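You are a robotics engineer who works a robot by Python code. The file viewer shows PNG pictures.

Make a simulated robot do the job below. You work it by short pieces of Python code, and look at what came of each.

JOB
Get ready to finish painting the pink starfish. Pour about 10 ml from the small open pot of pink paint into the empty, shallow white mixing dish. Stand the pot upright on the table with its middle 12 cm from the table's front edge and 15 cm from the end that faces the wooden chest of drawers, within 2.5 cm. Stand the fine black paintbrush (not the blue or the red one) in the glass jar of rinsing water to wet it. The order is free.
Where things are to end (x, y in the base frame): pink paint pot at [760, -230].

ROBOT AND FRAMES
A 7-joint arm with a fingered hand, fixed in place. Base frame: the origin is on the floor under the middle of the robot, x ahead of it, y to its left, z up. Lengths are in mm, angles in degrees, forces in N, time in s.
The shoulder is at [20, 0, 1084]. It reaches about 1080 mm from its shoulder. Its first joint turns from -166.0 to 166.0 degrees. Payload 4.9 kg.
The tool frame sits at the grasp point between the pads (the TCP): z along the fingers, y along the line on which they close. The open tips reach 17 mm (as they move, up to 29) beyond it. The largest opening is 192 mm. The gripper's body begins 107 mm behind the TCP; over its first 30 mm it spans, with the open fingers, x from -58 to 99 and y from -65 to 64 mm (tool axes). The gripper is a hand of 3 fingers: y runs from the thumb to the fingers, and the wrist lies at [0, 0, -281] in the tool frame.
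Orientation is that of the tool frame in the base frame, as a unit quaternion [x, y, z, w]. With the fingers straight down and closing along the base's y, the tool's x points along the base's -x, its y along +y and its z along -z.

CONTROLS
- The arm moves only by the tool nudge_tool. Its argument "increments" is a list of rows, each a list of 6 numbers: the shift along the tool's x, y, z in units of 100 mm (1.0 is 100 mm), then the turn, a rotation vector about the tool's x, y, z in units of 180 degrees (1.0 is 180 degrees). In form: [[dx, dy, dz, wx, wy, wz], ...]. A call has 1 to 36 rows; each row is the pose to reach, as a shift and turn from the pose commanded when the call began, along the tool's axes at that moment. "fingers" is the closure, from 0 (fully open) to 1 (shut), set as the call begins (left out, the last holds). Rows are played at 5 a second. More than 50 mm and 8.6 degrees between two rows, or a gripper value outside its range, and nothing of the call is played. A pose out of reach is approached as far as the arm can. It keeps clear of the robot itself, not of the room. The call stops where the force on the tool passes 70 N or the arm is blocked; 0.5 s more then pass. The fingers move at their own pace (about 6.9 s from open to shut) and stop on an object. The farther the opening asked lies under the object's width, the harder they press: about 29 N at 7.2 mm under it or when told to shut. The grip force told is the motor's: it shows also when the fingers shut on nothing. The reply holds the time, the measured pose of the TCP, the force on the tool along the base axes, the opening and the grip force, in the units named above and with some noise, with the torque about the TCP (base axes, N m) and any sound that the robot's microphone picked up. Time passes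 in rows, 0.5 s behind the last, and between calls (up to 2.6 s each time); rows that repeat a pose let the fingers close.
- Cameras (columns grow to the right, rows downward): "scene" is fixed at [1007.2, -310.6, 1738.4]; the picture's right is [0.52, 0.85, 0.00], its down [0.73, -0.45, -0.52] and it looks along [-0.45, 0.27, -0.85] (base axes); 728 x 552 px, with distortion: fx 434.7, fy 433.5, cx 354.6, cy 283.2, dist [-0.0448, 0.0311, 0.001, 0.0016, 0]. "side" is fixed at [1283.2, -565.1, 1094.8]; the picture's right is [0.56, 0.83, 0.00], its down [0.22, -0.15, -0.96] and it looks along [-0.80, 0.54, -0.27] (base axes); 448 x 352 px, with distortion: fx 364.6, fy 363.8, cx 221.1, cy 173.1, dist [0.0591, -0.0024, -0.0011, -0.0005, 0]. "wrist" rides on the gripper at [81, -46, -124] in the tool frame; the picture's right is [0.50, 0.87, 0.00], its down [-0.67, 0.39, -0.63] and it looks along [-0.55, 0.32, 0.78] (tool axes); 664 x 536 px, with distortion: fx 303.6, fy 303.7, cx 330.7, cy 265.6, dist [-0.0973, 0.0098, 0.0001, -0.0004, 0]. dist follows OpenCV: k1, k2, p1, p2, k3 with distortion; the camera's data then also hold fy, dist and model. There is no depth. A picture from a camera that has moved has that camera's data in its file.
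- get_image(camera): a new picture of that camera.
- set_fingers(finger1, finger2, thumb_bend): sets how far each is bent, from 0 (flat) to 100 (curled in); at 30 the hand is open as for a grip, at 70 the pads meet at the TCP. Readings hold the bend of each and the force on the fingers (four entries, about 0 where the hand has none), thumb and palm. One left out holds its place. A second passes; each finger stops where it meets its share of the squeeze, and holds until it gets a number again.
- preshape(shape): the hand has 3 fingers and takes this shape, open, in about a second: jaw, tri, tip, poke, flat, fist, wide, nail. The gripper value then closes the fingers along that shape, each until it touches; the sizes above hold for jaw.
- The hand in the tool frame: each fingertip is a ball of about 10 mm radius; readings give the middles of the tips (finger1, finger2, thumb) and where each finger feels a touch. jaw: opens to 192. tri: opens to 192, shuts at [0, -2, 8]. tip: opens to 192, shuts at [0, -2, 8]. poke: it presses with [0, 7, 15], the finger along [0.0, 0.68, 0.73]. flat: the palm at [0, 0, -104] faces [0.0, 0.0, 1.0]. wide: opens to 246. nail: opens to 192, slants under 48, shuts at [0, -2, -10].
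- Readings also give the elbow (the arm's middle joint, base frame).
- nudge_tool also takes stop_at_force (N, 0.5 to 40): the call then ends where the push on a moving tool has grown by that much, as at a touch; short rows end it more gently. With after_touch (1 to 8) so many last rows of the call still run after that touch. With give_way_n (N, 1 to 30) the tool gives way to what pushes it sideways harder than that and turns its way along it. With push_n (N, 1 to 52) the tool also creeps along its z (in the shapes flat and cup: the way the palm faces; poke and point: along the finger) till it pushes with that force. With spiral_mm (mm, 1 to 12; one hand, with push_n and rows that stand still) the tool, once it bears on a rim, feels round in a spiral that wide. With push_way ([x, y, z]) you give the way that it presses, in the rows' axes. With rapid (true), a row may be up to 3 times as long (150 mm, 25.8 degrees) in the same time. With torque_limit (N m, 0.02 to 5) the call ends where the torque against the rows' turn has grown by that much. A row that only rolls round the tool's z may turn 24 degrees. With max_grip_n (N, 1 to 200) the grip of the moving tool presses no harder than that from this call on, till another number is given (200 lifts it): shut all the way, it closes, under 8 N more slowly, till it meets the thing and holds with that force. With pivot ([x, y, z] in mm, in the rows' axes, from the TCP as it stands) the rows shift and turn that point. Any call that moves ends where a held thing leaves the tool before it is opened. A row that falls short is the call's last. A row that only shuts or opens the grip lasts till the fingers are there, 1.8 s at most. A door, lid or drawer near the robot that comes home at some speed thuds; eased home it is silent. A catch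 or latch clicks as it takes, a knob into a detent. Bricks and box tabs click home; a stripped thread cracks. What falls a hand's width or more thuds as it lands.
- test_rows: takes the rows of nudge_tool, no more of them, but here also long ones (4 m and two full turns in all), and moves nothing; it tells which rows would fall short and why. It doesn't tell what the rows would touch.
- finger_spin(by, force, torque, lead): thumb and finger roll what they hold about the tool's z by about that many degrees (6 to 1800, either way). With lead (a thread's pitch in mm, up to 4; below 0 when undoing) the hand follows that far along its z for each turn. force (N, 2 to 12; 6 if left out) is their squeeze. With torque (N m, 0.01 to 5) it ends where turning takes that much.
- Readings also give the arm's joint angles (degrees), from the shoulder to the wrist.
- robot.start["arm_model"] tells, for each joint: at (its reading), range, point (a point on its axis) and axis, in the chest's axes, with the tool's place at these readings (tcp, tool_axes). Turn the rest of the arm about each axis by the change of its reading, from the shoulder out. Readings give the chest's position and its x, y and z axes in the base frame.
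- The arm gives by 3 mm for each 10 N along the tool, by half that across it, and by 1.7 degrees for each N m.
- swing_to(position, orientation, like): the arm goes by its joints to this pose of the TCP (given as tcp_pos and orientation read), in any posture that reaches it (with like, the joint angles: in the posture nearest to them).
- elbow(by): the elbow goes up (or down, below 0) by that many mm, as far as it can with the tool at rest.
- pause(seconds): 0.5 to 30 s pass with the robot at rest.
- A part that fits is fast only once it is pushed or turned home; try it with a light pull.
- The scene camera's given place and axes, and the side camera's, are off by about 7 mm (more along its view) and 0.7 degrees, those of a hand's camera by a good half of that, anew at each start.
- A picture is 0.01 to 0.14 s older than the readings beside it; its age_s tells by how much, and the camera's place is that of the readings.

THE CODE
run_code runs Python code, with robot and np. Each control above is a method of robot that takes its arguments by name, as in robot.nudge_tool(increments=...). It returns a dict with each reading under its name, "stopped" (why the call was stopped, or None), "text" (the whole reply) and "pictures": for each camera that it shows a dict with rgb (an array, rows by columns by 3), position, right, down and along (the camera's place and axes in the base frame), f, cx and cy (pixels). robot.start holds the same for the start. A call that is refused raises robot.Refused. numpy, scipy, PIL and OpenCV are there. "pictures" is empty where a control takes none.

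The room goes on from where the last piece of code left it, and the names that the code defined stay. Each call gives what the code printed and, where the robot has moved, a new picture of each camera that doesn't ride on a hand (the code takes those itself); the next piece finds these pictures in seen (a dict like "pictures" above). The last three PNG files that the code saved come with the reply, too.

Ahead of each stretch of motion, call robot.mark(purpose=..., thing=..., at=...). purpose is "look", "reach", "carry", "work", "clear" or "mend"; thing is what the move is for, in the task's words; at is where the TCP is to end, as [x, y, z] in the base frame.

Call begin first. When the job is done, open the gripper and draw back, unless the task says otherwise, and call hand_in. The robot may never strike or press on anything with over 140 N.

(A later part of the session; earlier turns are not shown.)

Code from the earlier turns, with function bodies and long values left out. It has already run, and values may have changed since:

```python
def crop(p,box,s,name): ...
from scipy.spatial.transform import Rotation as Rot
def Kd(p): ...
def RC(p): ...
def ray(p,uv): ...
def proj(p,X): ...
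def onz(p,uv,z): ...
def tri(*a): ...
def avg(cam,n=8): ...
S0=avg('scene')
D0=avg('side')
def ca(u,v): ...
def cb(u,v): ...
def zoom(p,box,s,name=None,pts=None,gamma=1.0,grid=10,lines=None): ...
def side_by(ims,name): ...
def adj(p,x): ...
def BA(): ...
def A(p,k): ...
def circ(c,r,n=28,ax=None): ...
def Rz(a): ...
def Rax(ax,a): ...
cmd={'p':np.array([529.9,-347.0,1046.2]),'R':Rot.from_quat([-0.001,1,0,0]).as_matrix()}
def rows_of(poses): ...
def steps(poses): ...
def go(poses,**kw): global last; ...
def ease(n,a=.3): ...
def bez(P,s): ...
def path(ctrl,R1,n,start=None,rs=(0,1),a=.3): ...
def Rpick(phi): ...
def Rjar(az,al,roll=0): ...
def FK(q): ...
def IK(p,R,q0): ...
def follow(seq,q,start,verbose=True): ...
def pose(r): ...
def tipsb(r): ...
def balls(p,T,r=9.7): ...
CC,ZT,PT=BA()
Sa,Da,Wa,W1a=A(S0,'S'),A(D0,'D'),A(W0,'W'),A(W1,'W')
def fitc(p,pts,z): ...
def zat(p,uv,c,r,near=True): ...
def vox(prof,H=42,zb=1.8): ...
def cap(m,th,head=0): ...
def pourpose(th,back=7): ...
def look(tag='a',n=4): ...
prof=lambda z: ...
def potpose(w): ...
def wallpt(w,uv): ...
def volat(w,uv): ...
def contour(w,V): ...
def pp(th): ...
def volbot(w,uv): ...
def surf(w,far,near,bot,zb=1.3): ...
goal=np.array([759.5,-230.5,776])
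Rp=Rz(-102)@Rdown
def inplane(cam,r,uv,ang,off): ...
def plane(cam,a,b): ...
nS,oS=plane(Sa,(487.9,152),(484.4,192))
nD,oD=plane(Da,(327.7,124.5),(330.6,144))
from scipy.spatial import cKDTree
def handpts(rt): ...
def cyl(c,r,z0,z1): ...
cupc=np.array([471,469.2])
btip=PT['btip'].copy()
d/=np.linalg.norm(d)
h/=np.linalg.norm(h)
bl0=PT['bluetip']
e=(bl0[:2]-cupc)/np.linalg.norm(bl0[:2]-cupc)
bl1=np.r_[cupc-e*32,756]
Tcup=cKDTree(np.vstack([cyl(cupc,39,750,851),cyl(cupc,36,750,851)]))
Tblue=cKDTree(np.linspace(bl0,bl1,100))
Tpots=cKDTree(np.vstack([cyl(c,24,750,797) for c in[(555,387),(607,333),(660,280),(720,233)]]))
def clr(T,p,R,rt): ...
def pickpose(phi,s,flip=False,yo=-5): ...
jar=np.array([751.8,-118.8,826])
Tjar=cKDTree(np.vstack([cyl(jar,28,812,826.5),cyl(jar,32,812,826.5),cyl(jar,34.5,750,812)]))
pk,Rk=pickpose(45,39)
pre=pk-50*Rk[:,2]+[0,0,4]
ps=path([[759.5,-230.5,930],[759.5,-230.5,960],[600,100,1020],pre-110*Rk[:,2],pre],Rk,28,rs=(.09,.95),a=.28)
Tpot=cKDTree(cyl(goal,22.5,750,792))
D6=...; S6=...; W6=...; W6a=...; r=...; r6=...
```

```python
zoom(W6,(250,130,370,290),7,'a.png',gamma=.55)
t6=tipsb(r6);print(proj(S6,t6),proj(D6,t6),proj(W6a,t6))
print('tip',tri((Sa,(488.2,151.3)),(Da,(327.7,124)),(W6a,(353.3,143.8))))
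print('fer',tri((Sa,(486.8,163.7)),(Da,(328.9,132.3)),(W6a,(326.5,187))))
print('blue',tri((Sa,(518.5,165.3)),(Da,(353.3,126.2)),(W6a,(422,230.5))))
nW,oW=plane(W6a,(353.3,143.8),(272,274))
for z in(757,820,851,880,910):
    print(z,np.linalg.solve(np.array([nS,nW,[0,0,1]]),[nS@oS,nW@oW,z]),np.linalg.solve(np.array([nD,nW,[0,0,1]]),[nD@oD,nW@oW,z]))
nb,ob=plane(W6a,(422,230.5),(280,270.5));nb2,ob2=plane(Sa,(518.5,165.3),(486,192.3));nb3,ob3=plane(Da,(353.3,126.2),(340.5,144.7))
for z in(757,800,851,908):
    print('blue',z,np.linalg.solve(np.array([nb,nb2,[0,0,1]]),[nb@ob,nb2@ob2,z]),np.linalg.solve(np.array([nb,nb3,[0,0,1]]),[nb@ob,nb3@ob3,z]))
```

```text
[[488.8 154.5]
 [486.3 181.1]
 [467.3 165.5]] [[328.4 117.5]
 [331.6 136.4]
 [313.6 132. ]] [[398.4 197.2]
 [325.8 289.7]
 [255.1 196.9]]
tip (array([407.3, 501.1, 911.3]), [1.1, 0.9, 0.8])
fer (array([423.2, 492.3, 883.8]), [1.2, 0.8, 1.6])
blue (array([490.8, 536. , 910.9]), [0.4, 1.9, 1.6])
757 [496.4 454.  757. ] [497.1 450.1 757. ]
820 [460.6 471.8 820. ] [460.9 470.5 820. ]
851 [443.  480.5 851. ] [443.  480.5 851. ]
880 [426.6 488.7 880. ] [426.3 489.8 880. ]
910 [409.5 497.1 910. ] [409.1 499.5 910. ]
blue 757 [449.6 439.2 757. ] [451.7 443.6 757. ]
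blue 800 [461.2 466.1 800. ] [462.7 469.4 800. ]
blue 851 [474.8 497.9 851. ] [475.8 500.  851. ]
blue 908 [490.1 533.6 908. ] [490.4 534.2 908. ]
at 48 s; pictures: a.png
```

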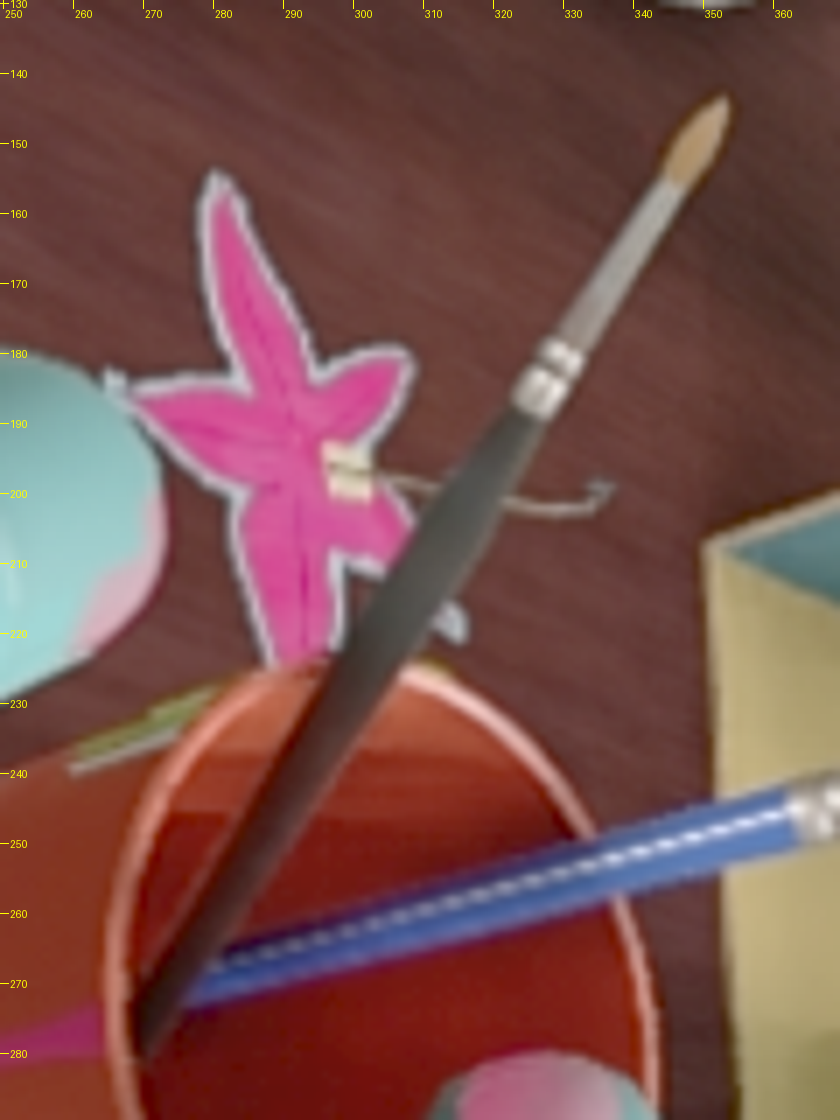

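```python
btip=np.array([408,500,911.5]);d=np.array([-.482,.269,.834]);d/=np.linalg.norm(d);h=np.cross(d,[0,0,1]);h/=np.linalg.norm(h);n_=np.cross(d,h)
cmd['p']=np.array(r6['tcp_pos']); cmd['R']=Rot.from_rotvec(np.radians([-.15,0,0])).as_matrix()@cmd['R']
pk,Rk=pickpose(45,39.5,yo=-5.5)
print(pk,'clear',clr(Tcup,pk,Rk,26),clr(Tblue,pk,Rk,26)-4)
robot.mark(purpose='reach',thing='fine black paintbrush',at=pk.round(1).tolist())
r=go(path([pk-25*Rk[:,2],pk],Rk,8,a=.45),fingers=0.83); r7=r
W7=avg('wrist');W7a=A(W7,'W');S7=A(avg('scene'),'S');D7=A(avg('side'),'D')
p,R=pose(r)
zoom(W7,(230,130,430,350),5,'w.png',grid=20,gamma=.6,pts=proj(W7a,[p+R@[x,-5.5,7.8] for x in range(-60,41,10)]))
side_by([zoom(S7,(450,135,530,215),10,gamma=.7),zoom(D7,(300,100,360,160),13,gamma=.7)],'a.png')
```

```text
[433.1 484.1 883.8] clear 4.7563753921829 13.668792637699152
rows 8 max step [10.3  0.5]
time: 49.9
tcp_pos: [434.1, 485.5, 882.0]
orientation: [0.379, 0.741, 0.437, -0.34]
force: [-0.4, -0.7, 0.0]
wrist_torque: [0.04, -0.01, 0.01]
finger_gap: 33.6
finger_force: 0.1
shape: jaw
bend: [63.0, 63.0, 63.0]
finger forces: [0.1, 0.0, 0.0, 0.0, 0.0, 0.1]
fingertips: [[23.4, 13.3, 8.0], [-23.3, 13.0, 6.3], [0.1, -25.5, 7.1]]
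joint angles: [-27.0, 27.0, 26.8, 83.6, 85.3, 62.7, -67.9]
elbow: [240.9, 114.0, 1321.6]
joints allow a turn about the tool's z of: [240.0, -110.0]
chest position: [0.5, 0.0, 1084.7]
chest axes: [[1.0, 0.0005, -0.0001], [-0.0005, 1.0, -0.0001], [0.0001, 0.0001, 1.0]]
err [ 1.   1.4 -1.8] [0.2 0.1 0.1]
at 50 s; pictures: scene, side, w.png, a.png
```

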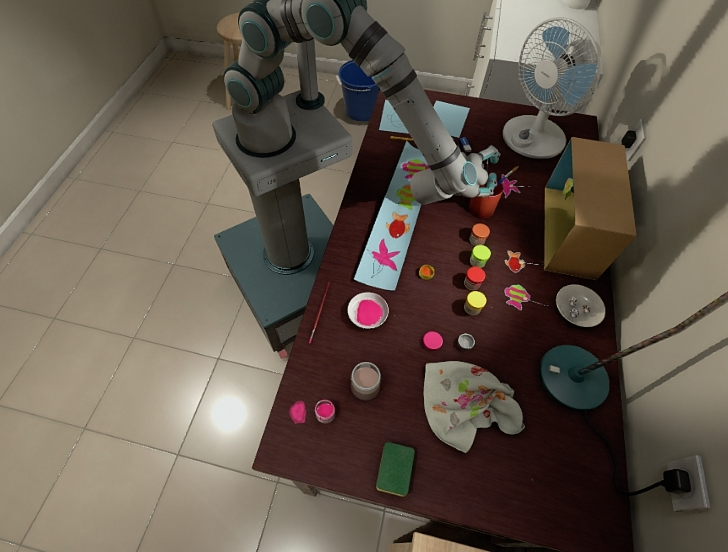

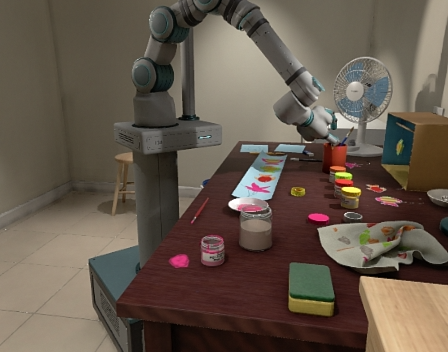

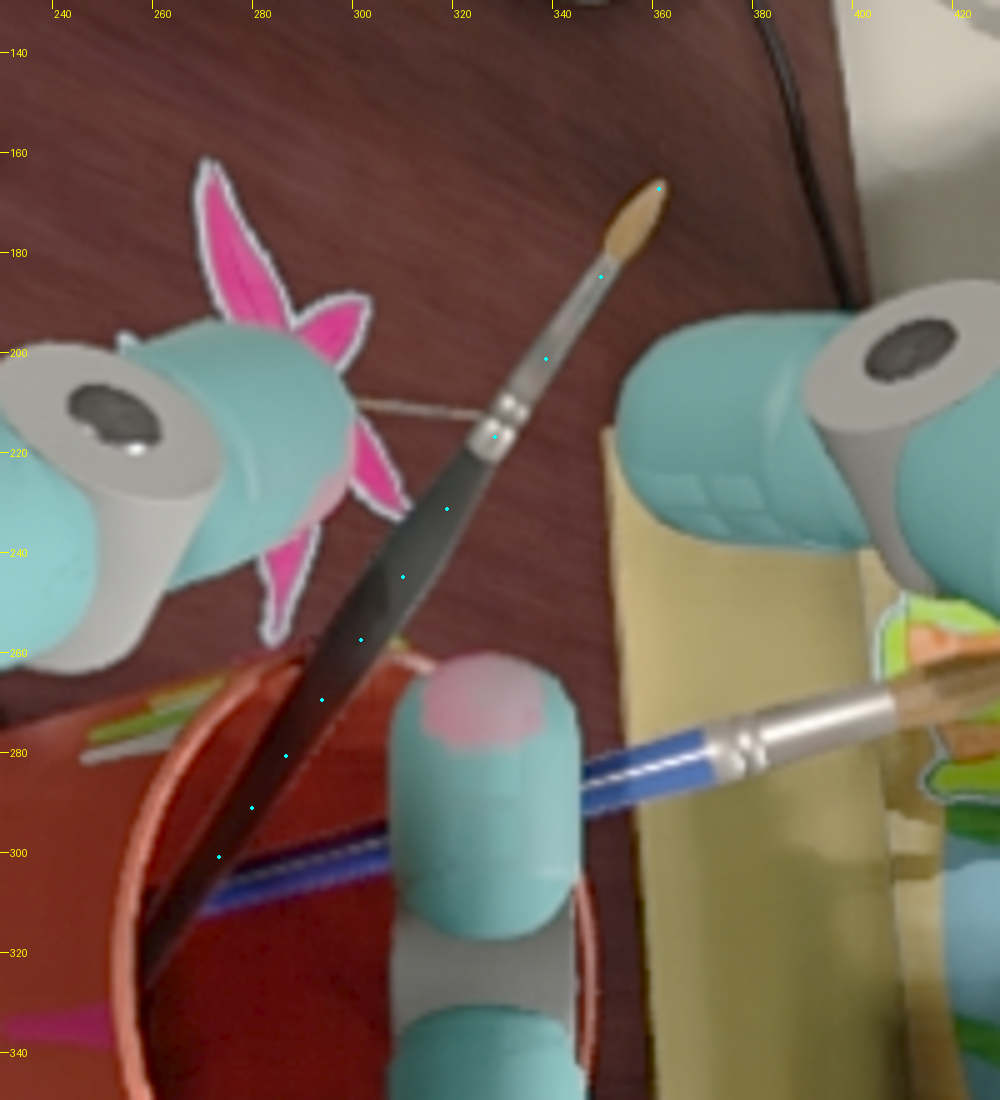

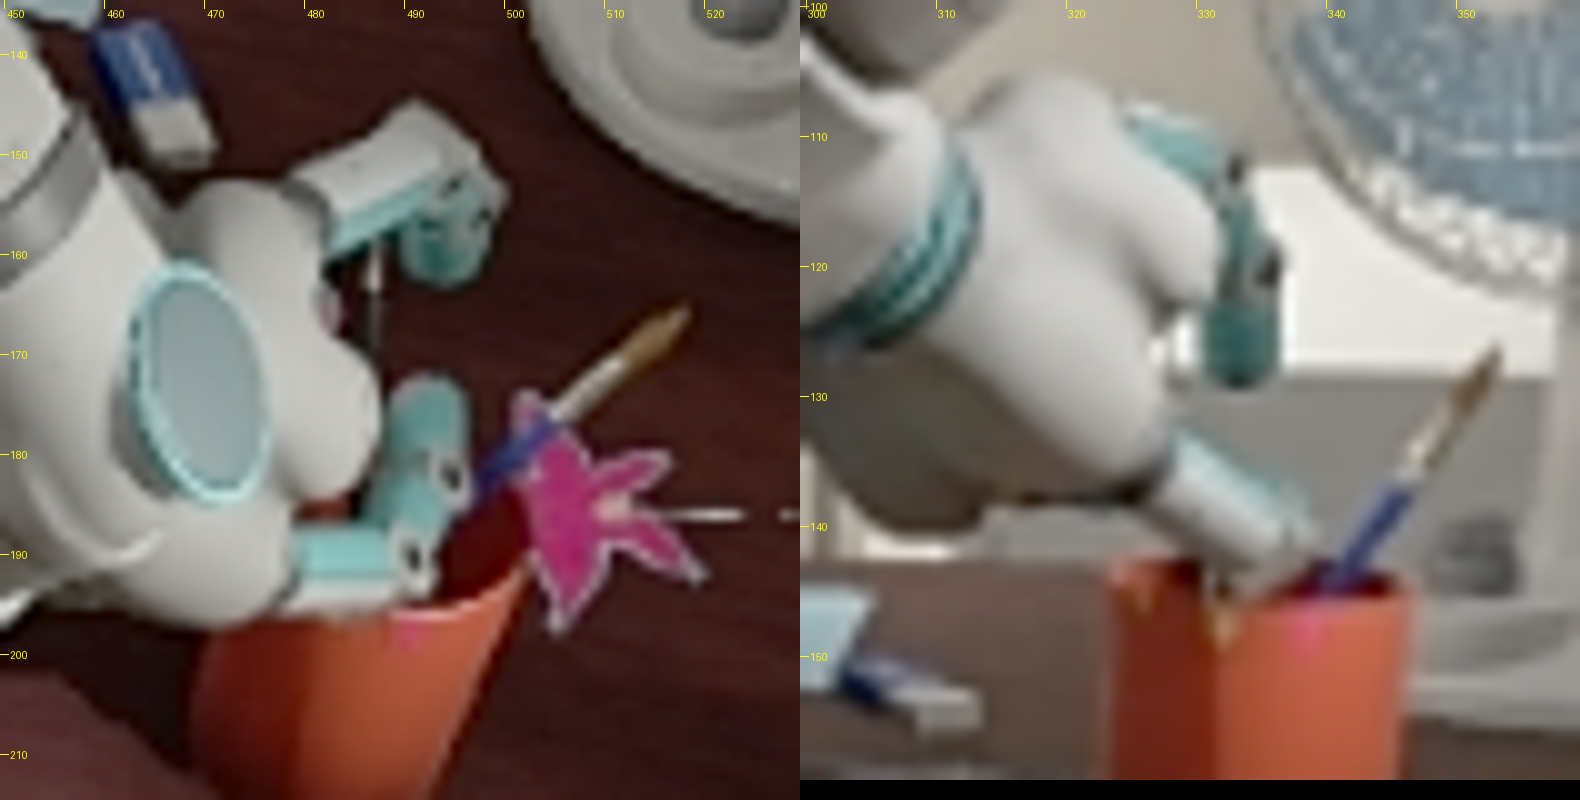

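```python
def line_tool(r,pl1,pl2,xs=(-30,0,30)):
    p,R=pose(r); return np.array([R.T@(np.linalg.solve(np.array([pl1[0],pl2[0],R[:,0]]),[pl1[0]@pl1[1],pl2[0]@pl2[1],R[:,0]@p+x])-p) for x in xs])
pw=plane(W7a,(362,165.5),(262,316))
print(line_tool(r7,pw,(nS,oS)),line_tool(r7,pw,(nD,oD)))
t7=tipsb(r7);print(proj(S7,t7),proj(D7,t7))
p,R=pose(r7)
for a,b in[((353.3,143.2),(362,165.5)),((325.3,188),(326.3,220.3))]:
    X,e=tri((W6a,a),(W7a,b));print(R.T@(X-p),e)
```

```text
[[-30.   -6.5   6.7]
 [ -0.   -6.6   5.8]
 [ 30.   -6.7   4.8]] [[-30.   -6.5   6.9]
 [ -0.   -6.3   6.8]
 [ 30.   -6.2   6.6]]
[[494.5 158.9]
 [492.2 175.8]
 [480.8 165.8]] [[333.6 126.6]
 [335.2 138.6]
 [324.1 135.8]]
[42.6 -7.   2.7] [0.4, 0.4]
[10.8 -6.9  2.1] [0.2, 0.2]
at 50 s; pictures: none, as the robot has not moved
```

```python
pk2=cmd['p']+cmd['R']@[0,-1.2,-1.5]
r=go([(pk2,cmd['R'])]*6,fingers=1.0,max_grip_n=5); r8=r
def lookb(r,box=(230,130,430,350),y=-4):
    w=A(avg('wrist',4),'W'); p,R=pose(r)
    zoom(w,box,5,'w.png',grid=20,gamma=.6,pts=proj(w,[p+R@[x,y,7.8] for x in range(-150,151,10)])); return w
W8a=lookb(r)
```

```text
rows 6 max step [1.9 0. ]
time: 51.5
tcp_pos: [432.6, 483.7, 881.8]
orientation: [0.379, 0.741, 0.437, -0.34]
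force: [0.3, 0.1, -0.1]
mean force: [-0.01, 0.21, 0.06]
wrist_torque: [0.01, -0.01, -0.01]
finger_gap: 3.5
finger_force: 4.8
shape: jaw
bend: [71.0, 70.0, 69.0]
finger forces: [0.1, 0.0, 0.0, 0.0, 1.7, 0.0]
fingertips: [[7.1, 4.2, 6.7], [-9.4, 5.5, 6.7], [-0.4, -11.2, 6.7]]
touch: [-, -, [0.1, -4.4, 9.9]]
joint angles: [-27.0, 26.8, 26.8, 83.7, 85.3, 62.7, -68.0]
elbow: [242.6, 115.6, 1322.2]
joints allow a turn about the tool's z of: [240.0, -110.0]
chest position: [0.5, 0.0, 1084.7]
chest axes: [[1.0, 0.0005, -0.0001], [-0.0005, 1.0, -0.0001], [0.0001, 0.0001, 1.0]]
err [ 0.3  1.3 -2.1] [0.2 0.1 0.1]
at 52 s; pictures: scene, side, w.png
```

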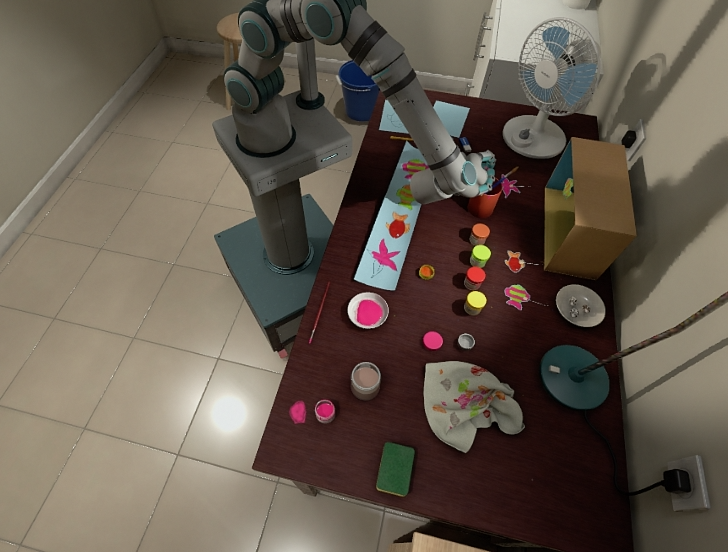

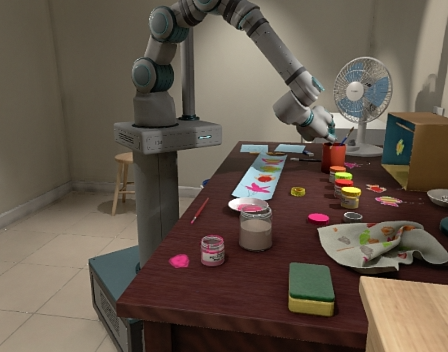

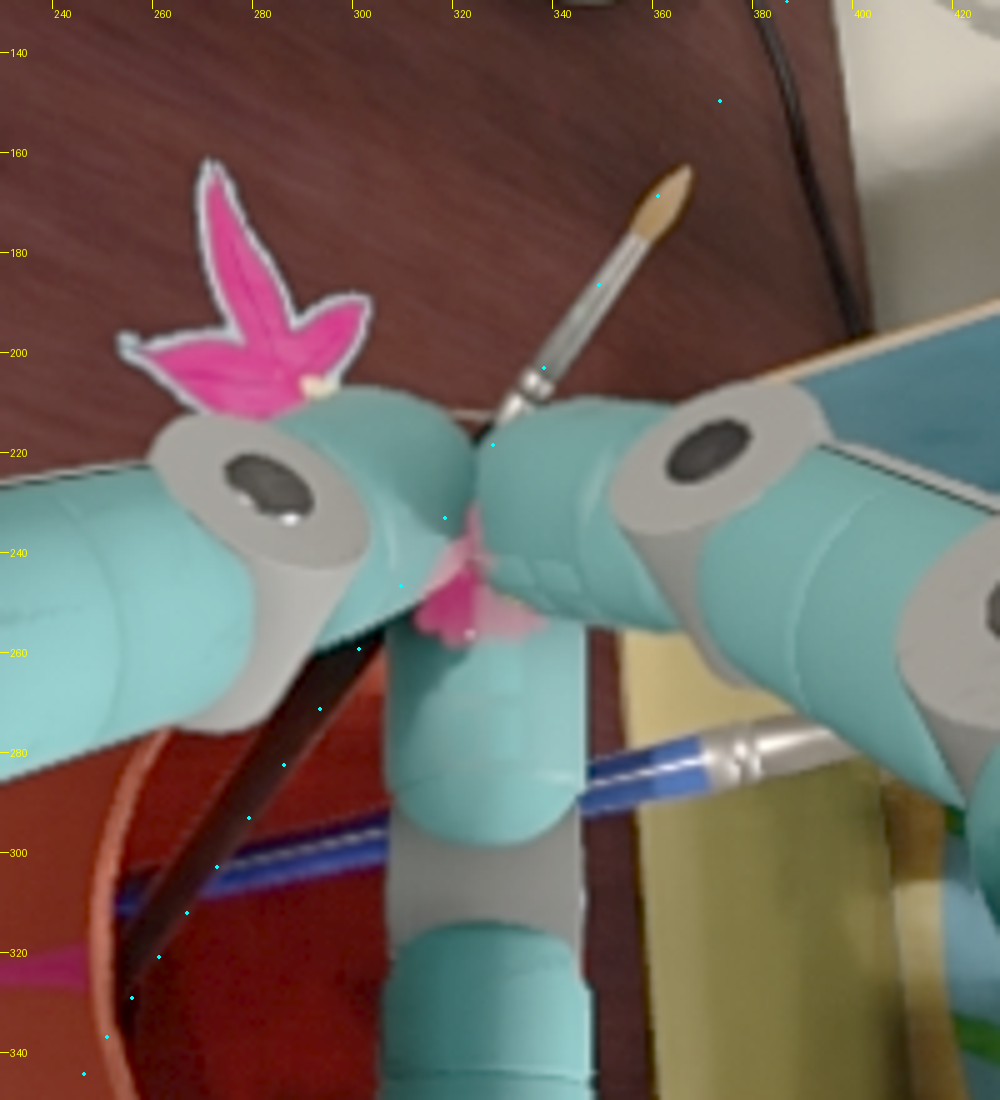

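```python
W8b=lookb(r8)
S8=A(avg('scene'),'S');D8=A(avg('side'),'D')
side_by([zoom(S8,(450,135,530,215),10,gamma=.7),zoom(D8,(300,100,360,160),13,gamma=.7)],'a.png')
print(robot.test_rows(increments=[[0,0,0,0,0,0]]))
```

```text
{'stopped': None, 'text': 'every row is in reach\nfingertips at the last pose, as now bent (base frame): [[433.0, 492.0, 887.0], [442.0, 488.0, 874.0], [423.0, 485.0, 876.0]]', 'every row is in reach': '', 'fingertips at the last pose, as now bent (base frame)': [[433.0, 492.0, 887.0], [442.0, 488.0, 874.0], [423.0, 485.0, 876.0]], 'pictures': {}}
at 52 s; pictures: scene, side, w.png, a.png
```

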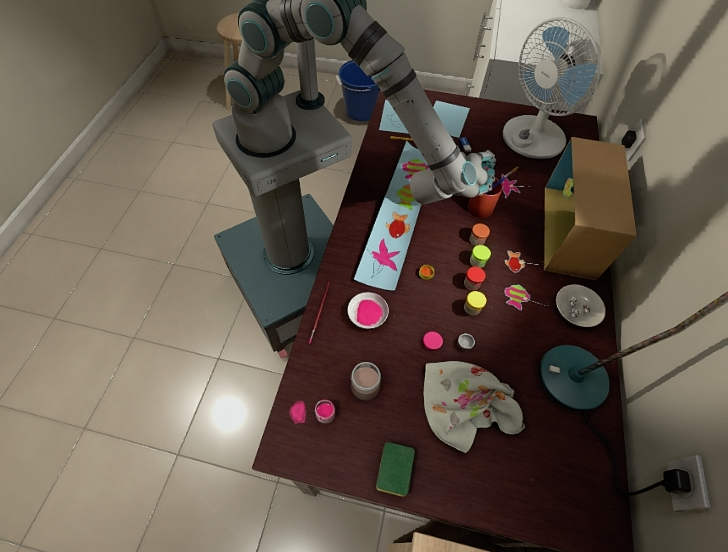

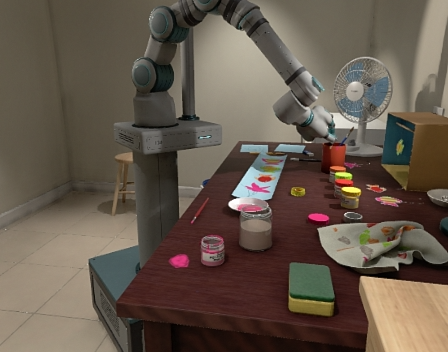

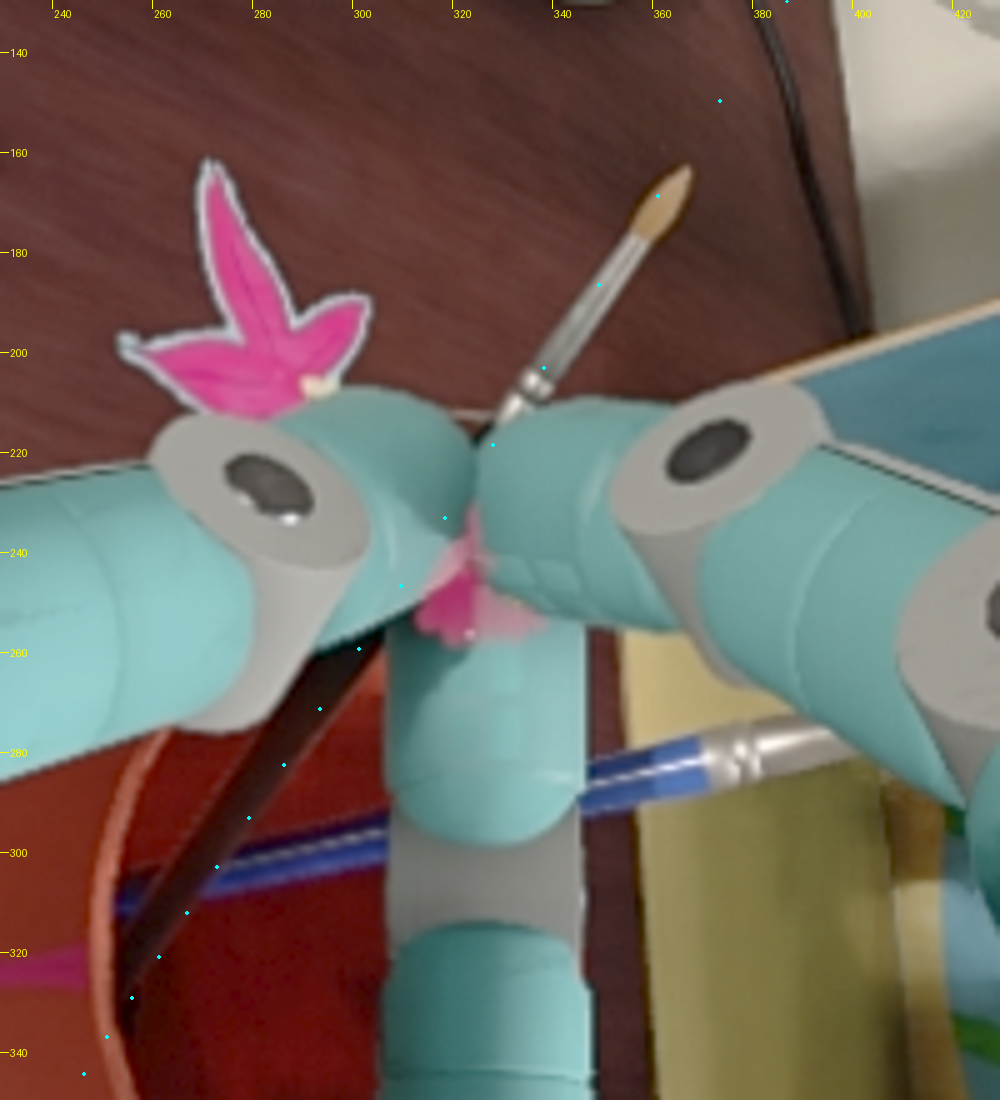

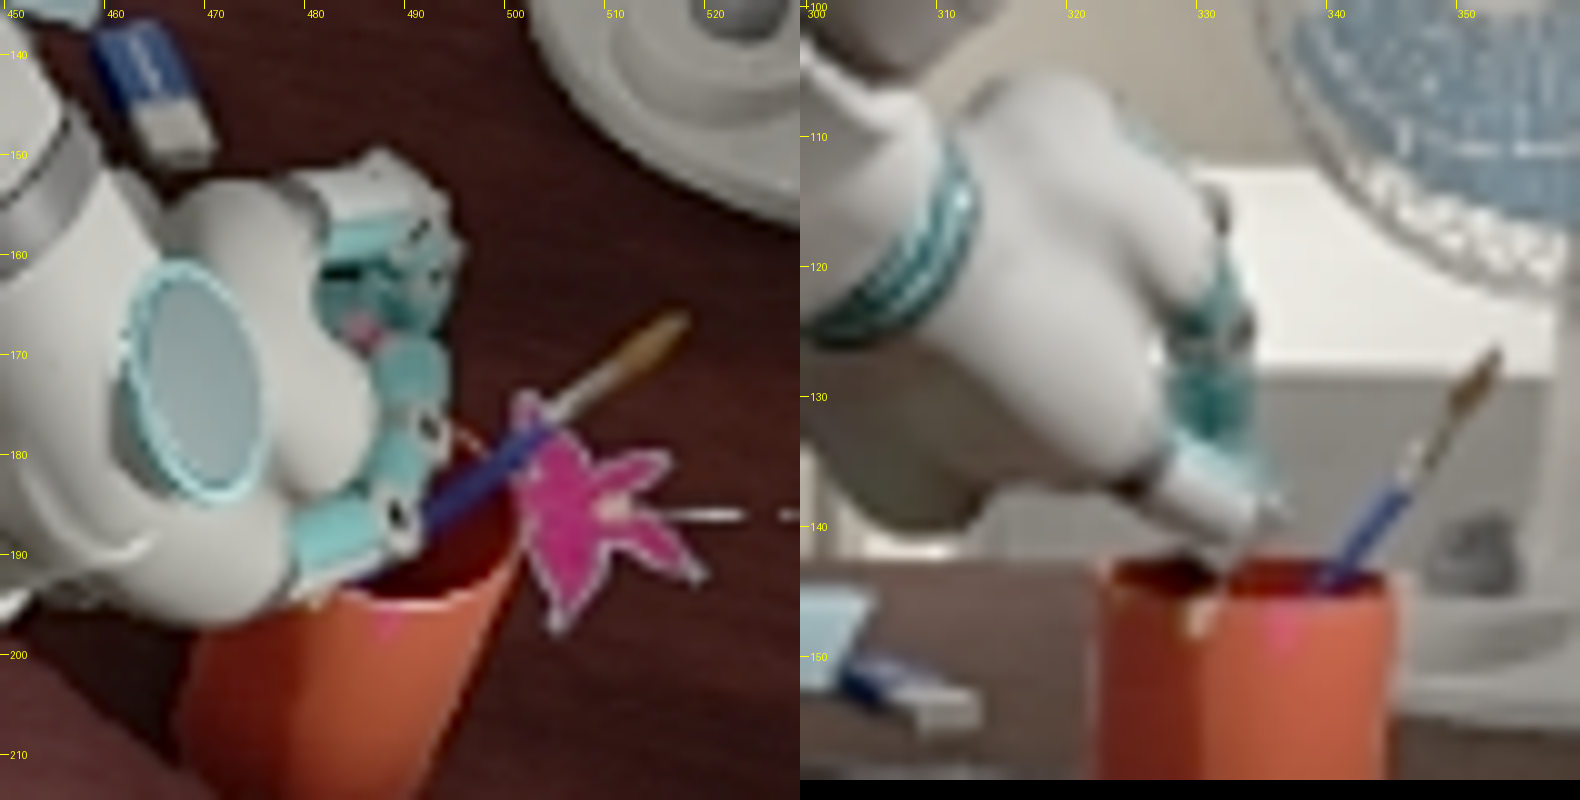

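```python
g0=cmd['p'].copy();Rk=cmd['R'].copy()
robot.mark(purpose='carry',thing='fine black paintbrush, out of its cup',at=(g0+135*d-8*n_).round(1).tolist())
r=go(path([g0+24*d-1*n_],Rk,4,a=.45)); r9=r
W9=lookb(r)
S9=A(avg('scene',4),'S');D9=A(avg('side',4),'D')
side_by([zoom(S9,(450,125,530,215),10,gamma=.7),zoom(D9,(300,95,360,160),13,gamma=.7)],'a.png')
```

```text
rows 4 max step [9.3 0. ]
time: 52.6
tcp_pos: [422.4, 488.7, 904.2]
orientation: [0.38, 0.741, 0.437, -0.34]
force: [0.0, -0.1, -0.1]
wrist_torque: [-0.02, -0.02, -0.03]
finger_gap: 0.0
finger_force: 5.3
shape: jaw
bend: [70.0, 70.0, 70.0]
finger forces: [0.1, 0.1, 0.1, 0.0, 0.0, 0.1]
fingertips: [[8.0, 3.8, 8.4], [-8.7, 3.7, 8.0], [0.9, -9.4, 8.5]]
joint angles: [-28.0, 23.5, 26.5, 86.1, 85.4, 62.1, -66.5]
elbow: [228.8, 111.2, 1335.6]
joints allow a turn about the tool's z of: [240.0, -110.0]
chest position: [0.5, 0.0, 1084.7]
chest axes: [[1.0, 0.0005, -0.0001], [-0.0005, 1.0, -0.0001], [0.0001, 0.0001, 1.0]]
stopped in row 4: the held thing left the tool; the commanded pose is now the measured one
err [0. 0. 0.] [-0. -0.  0.]
at 53 s; pictures: scene, side, w.png, a.png
```

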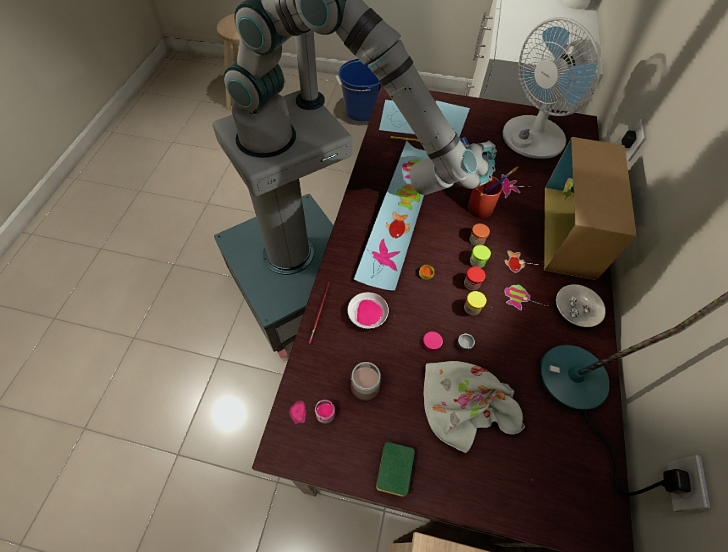

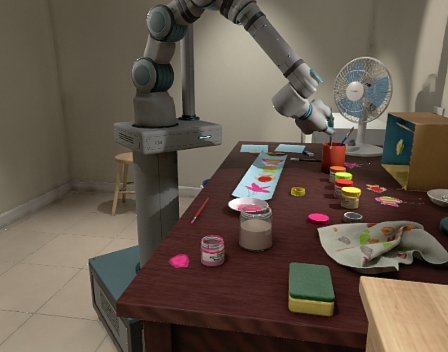

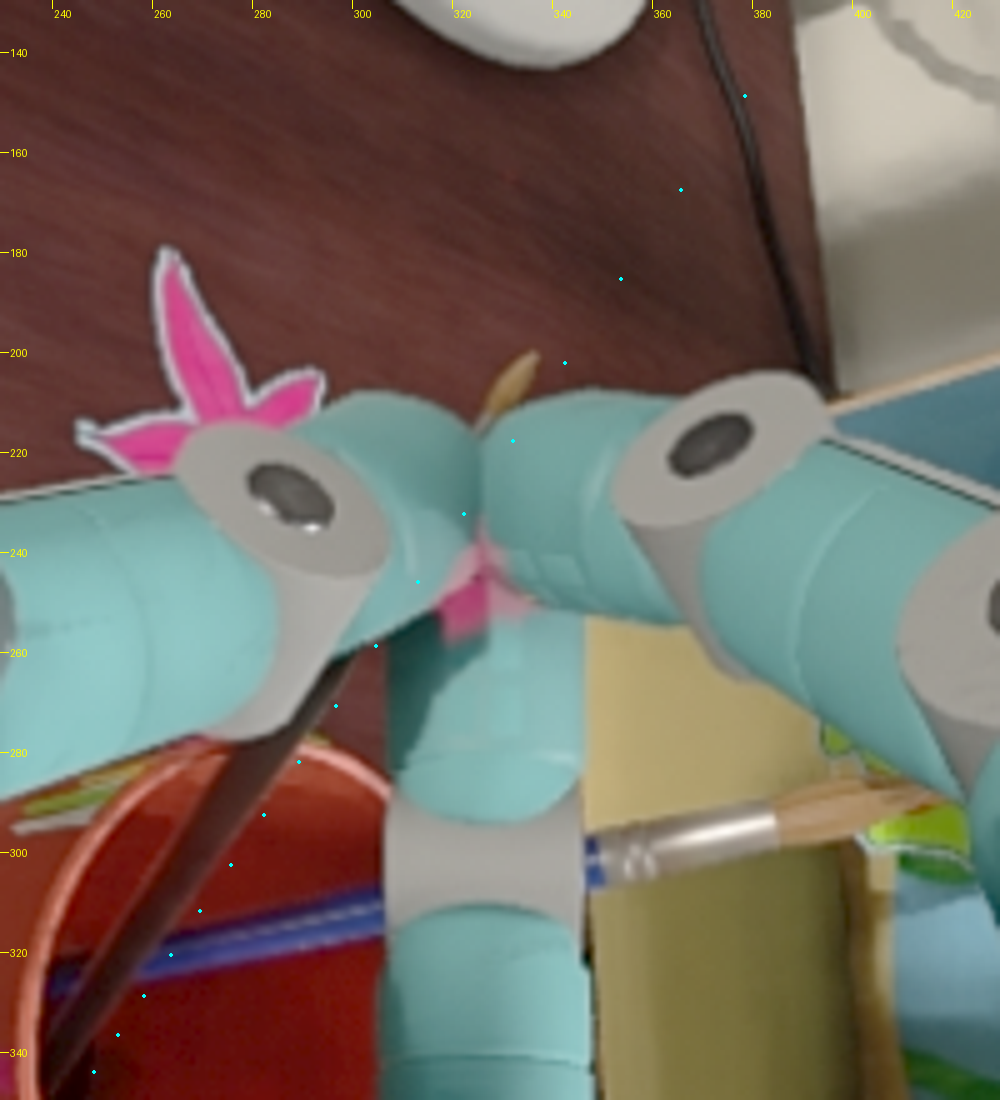

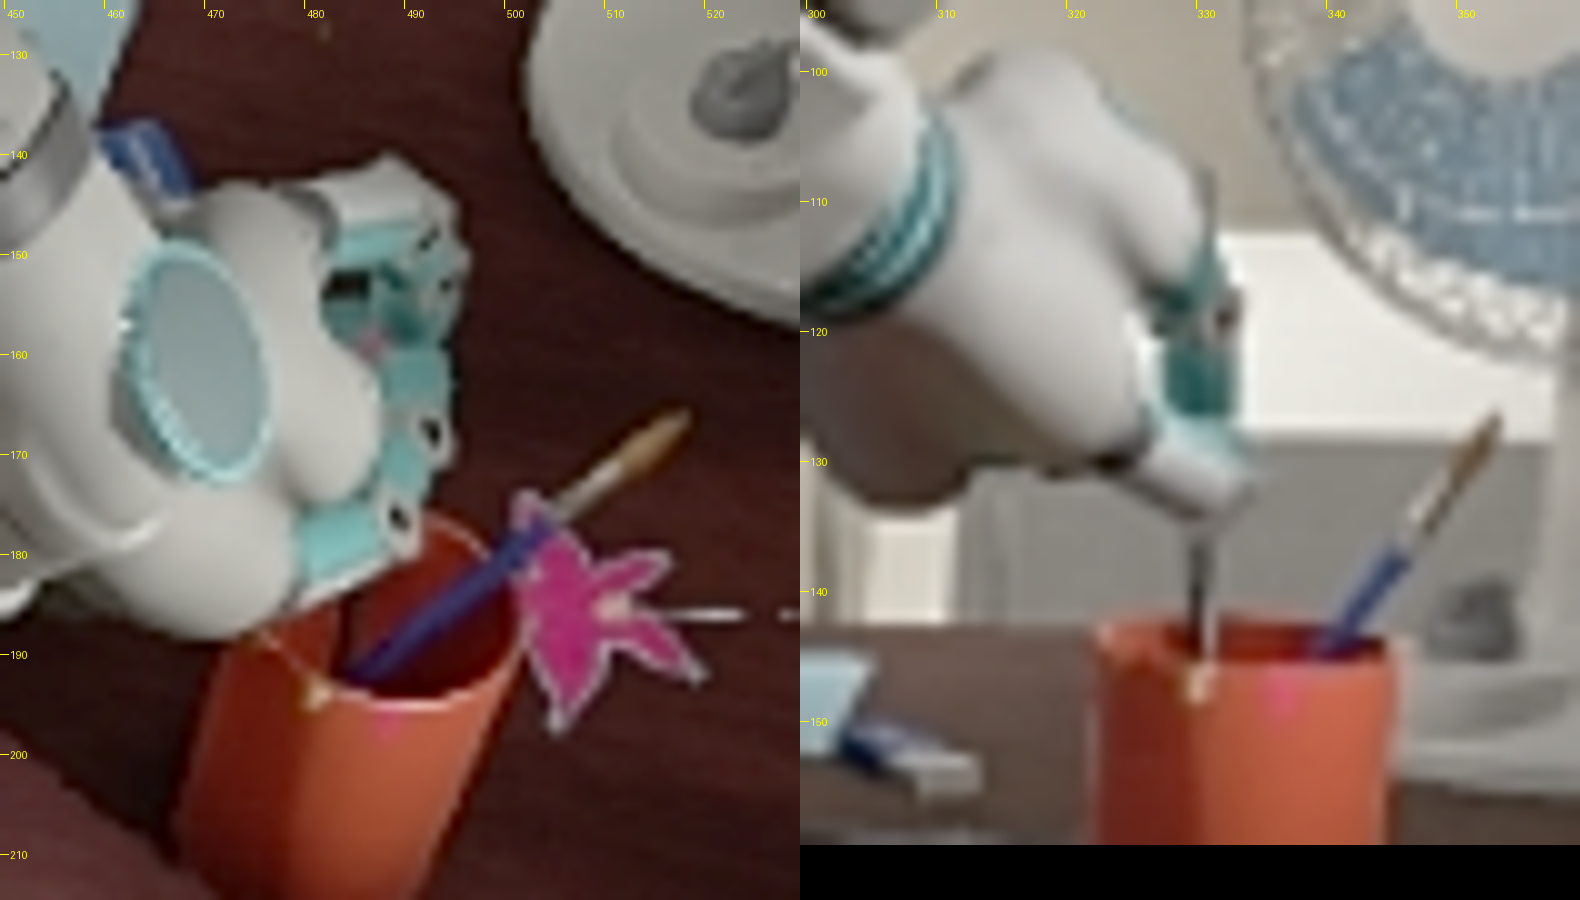

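```python
W9=A(avg('wrist',8),'W');S9=A(avg('scene',12),'S');D9=A(avg('side',16),'D')
pw=plane(W9,(337,200),(246,337))
print(line_tool(r9,pw,plane(D9,(329.9,136),(330.3,143)),xs=(-60,-30,0,15)))
print(line_tool(r9,pw,(nD,oD),xs=(-60,-30,0,15)))
p,R=pose(r9); o,v=ray(S9,(483.3,187)); X=o+v*((pw[1]-o)@pw[0])/(v@pw[0]); print(X,R.T@(X-p))
side_by([zoom(D0,(318,118,352,152),20,gamma=.7),zoom(D9,(318,118,352,152),20,gamma=.7)],'a.png')
side_by([zoom(S0,(468,165,508,205),18,gamma=.6),zoom(S9,(468,165,508,205),18,gamma=.6)],'b.png')
side_by([zoom(W7a,(230,150,400,400),3.5,gamma=.5,grid=20),zoom(W8b,(230,150,400,400),3.5,gamma=.5,grid=20),zoom(W9,(210,150,380,400),3.5,gamma=.5,grid=20)],'w.png')
```

```text
[[-60.   -6.9  11. ]
 [-30.   -5.7  14.4]
 [  0.   -4.4  17.7]
 [ 15.   -3.8  19.4]]
[[-60.   -6.7  12. ]
 [-30.   -6.4  11.6]
 [  0.   -6.2  11.2]
 [ 15.   -6.1  11. ]]
[453.7 469.9 829.2] [-82.7  -8.4   6.6]
at 53 s; pictures: a.png, b.png, w.png
```

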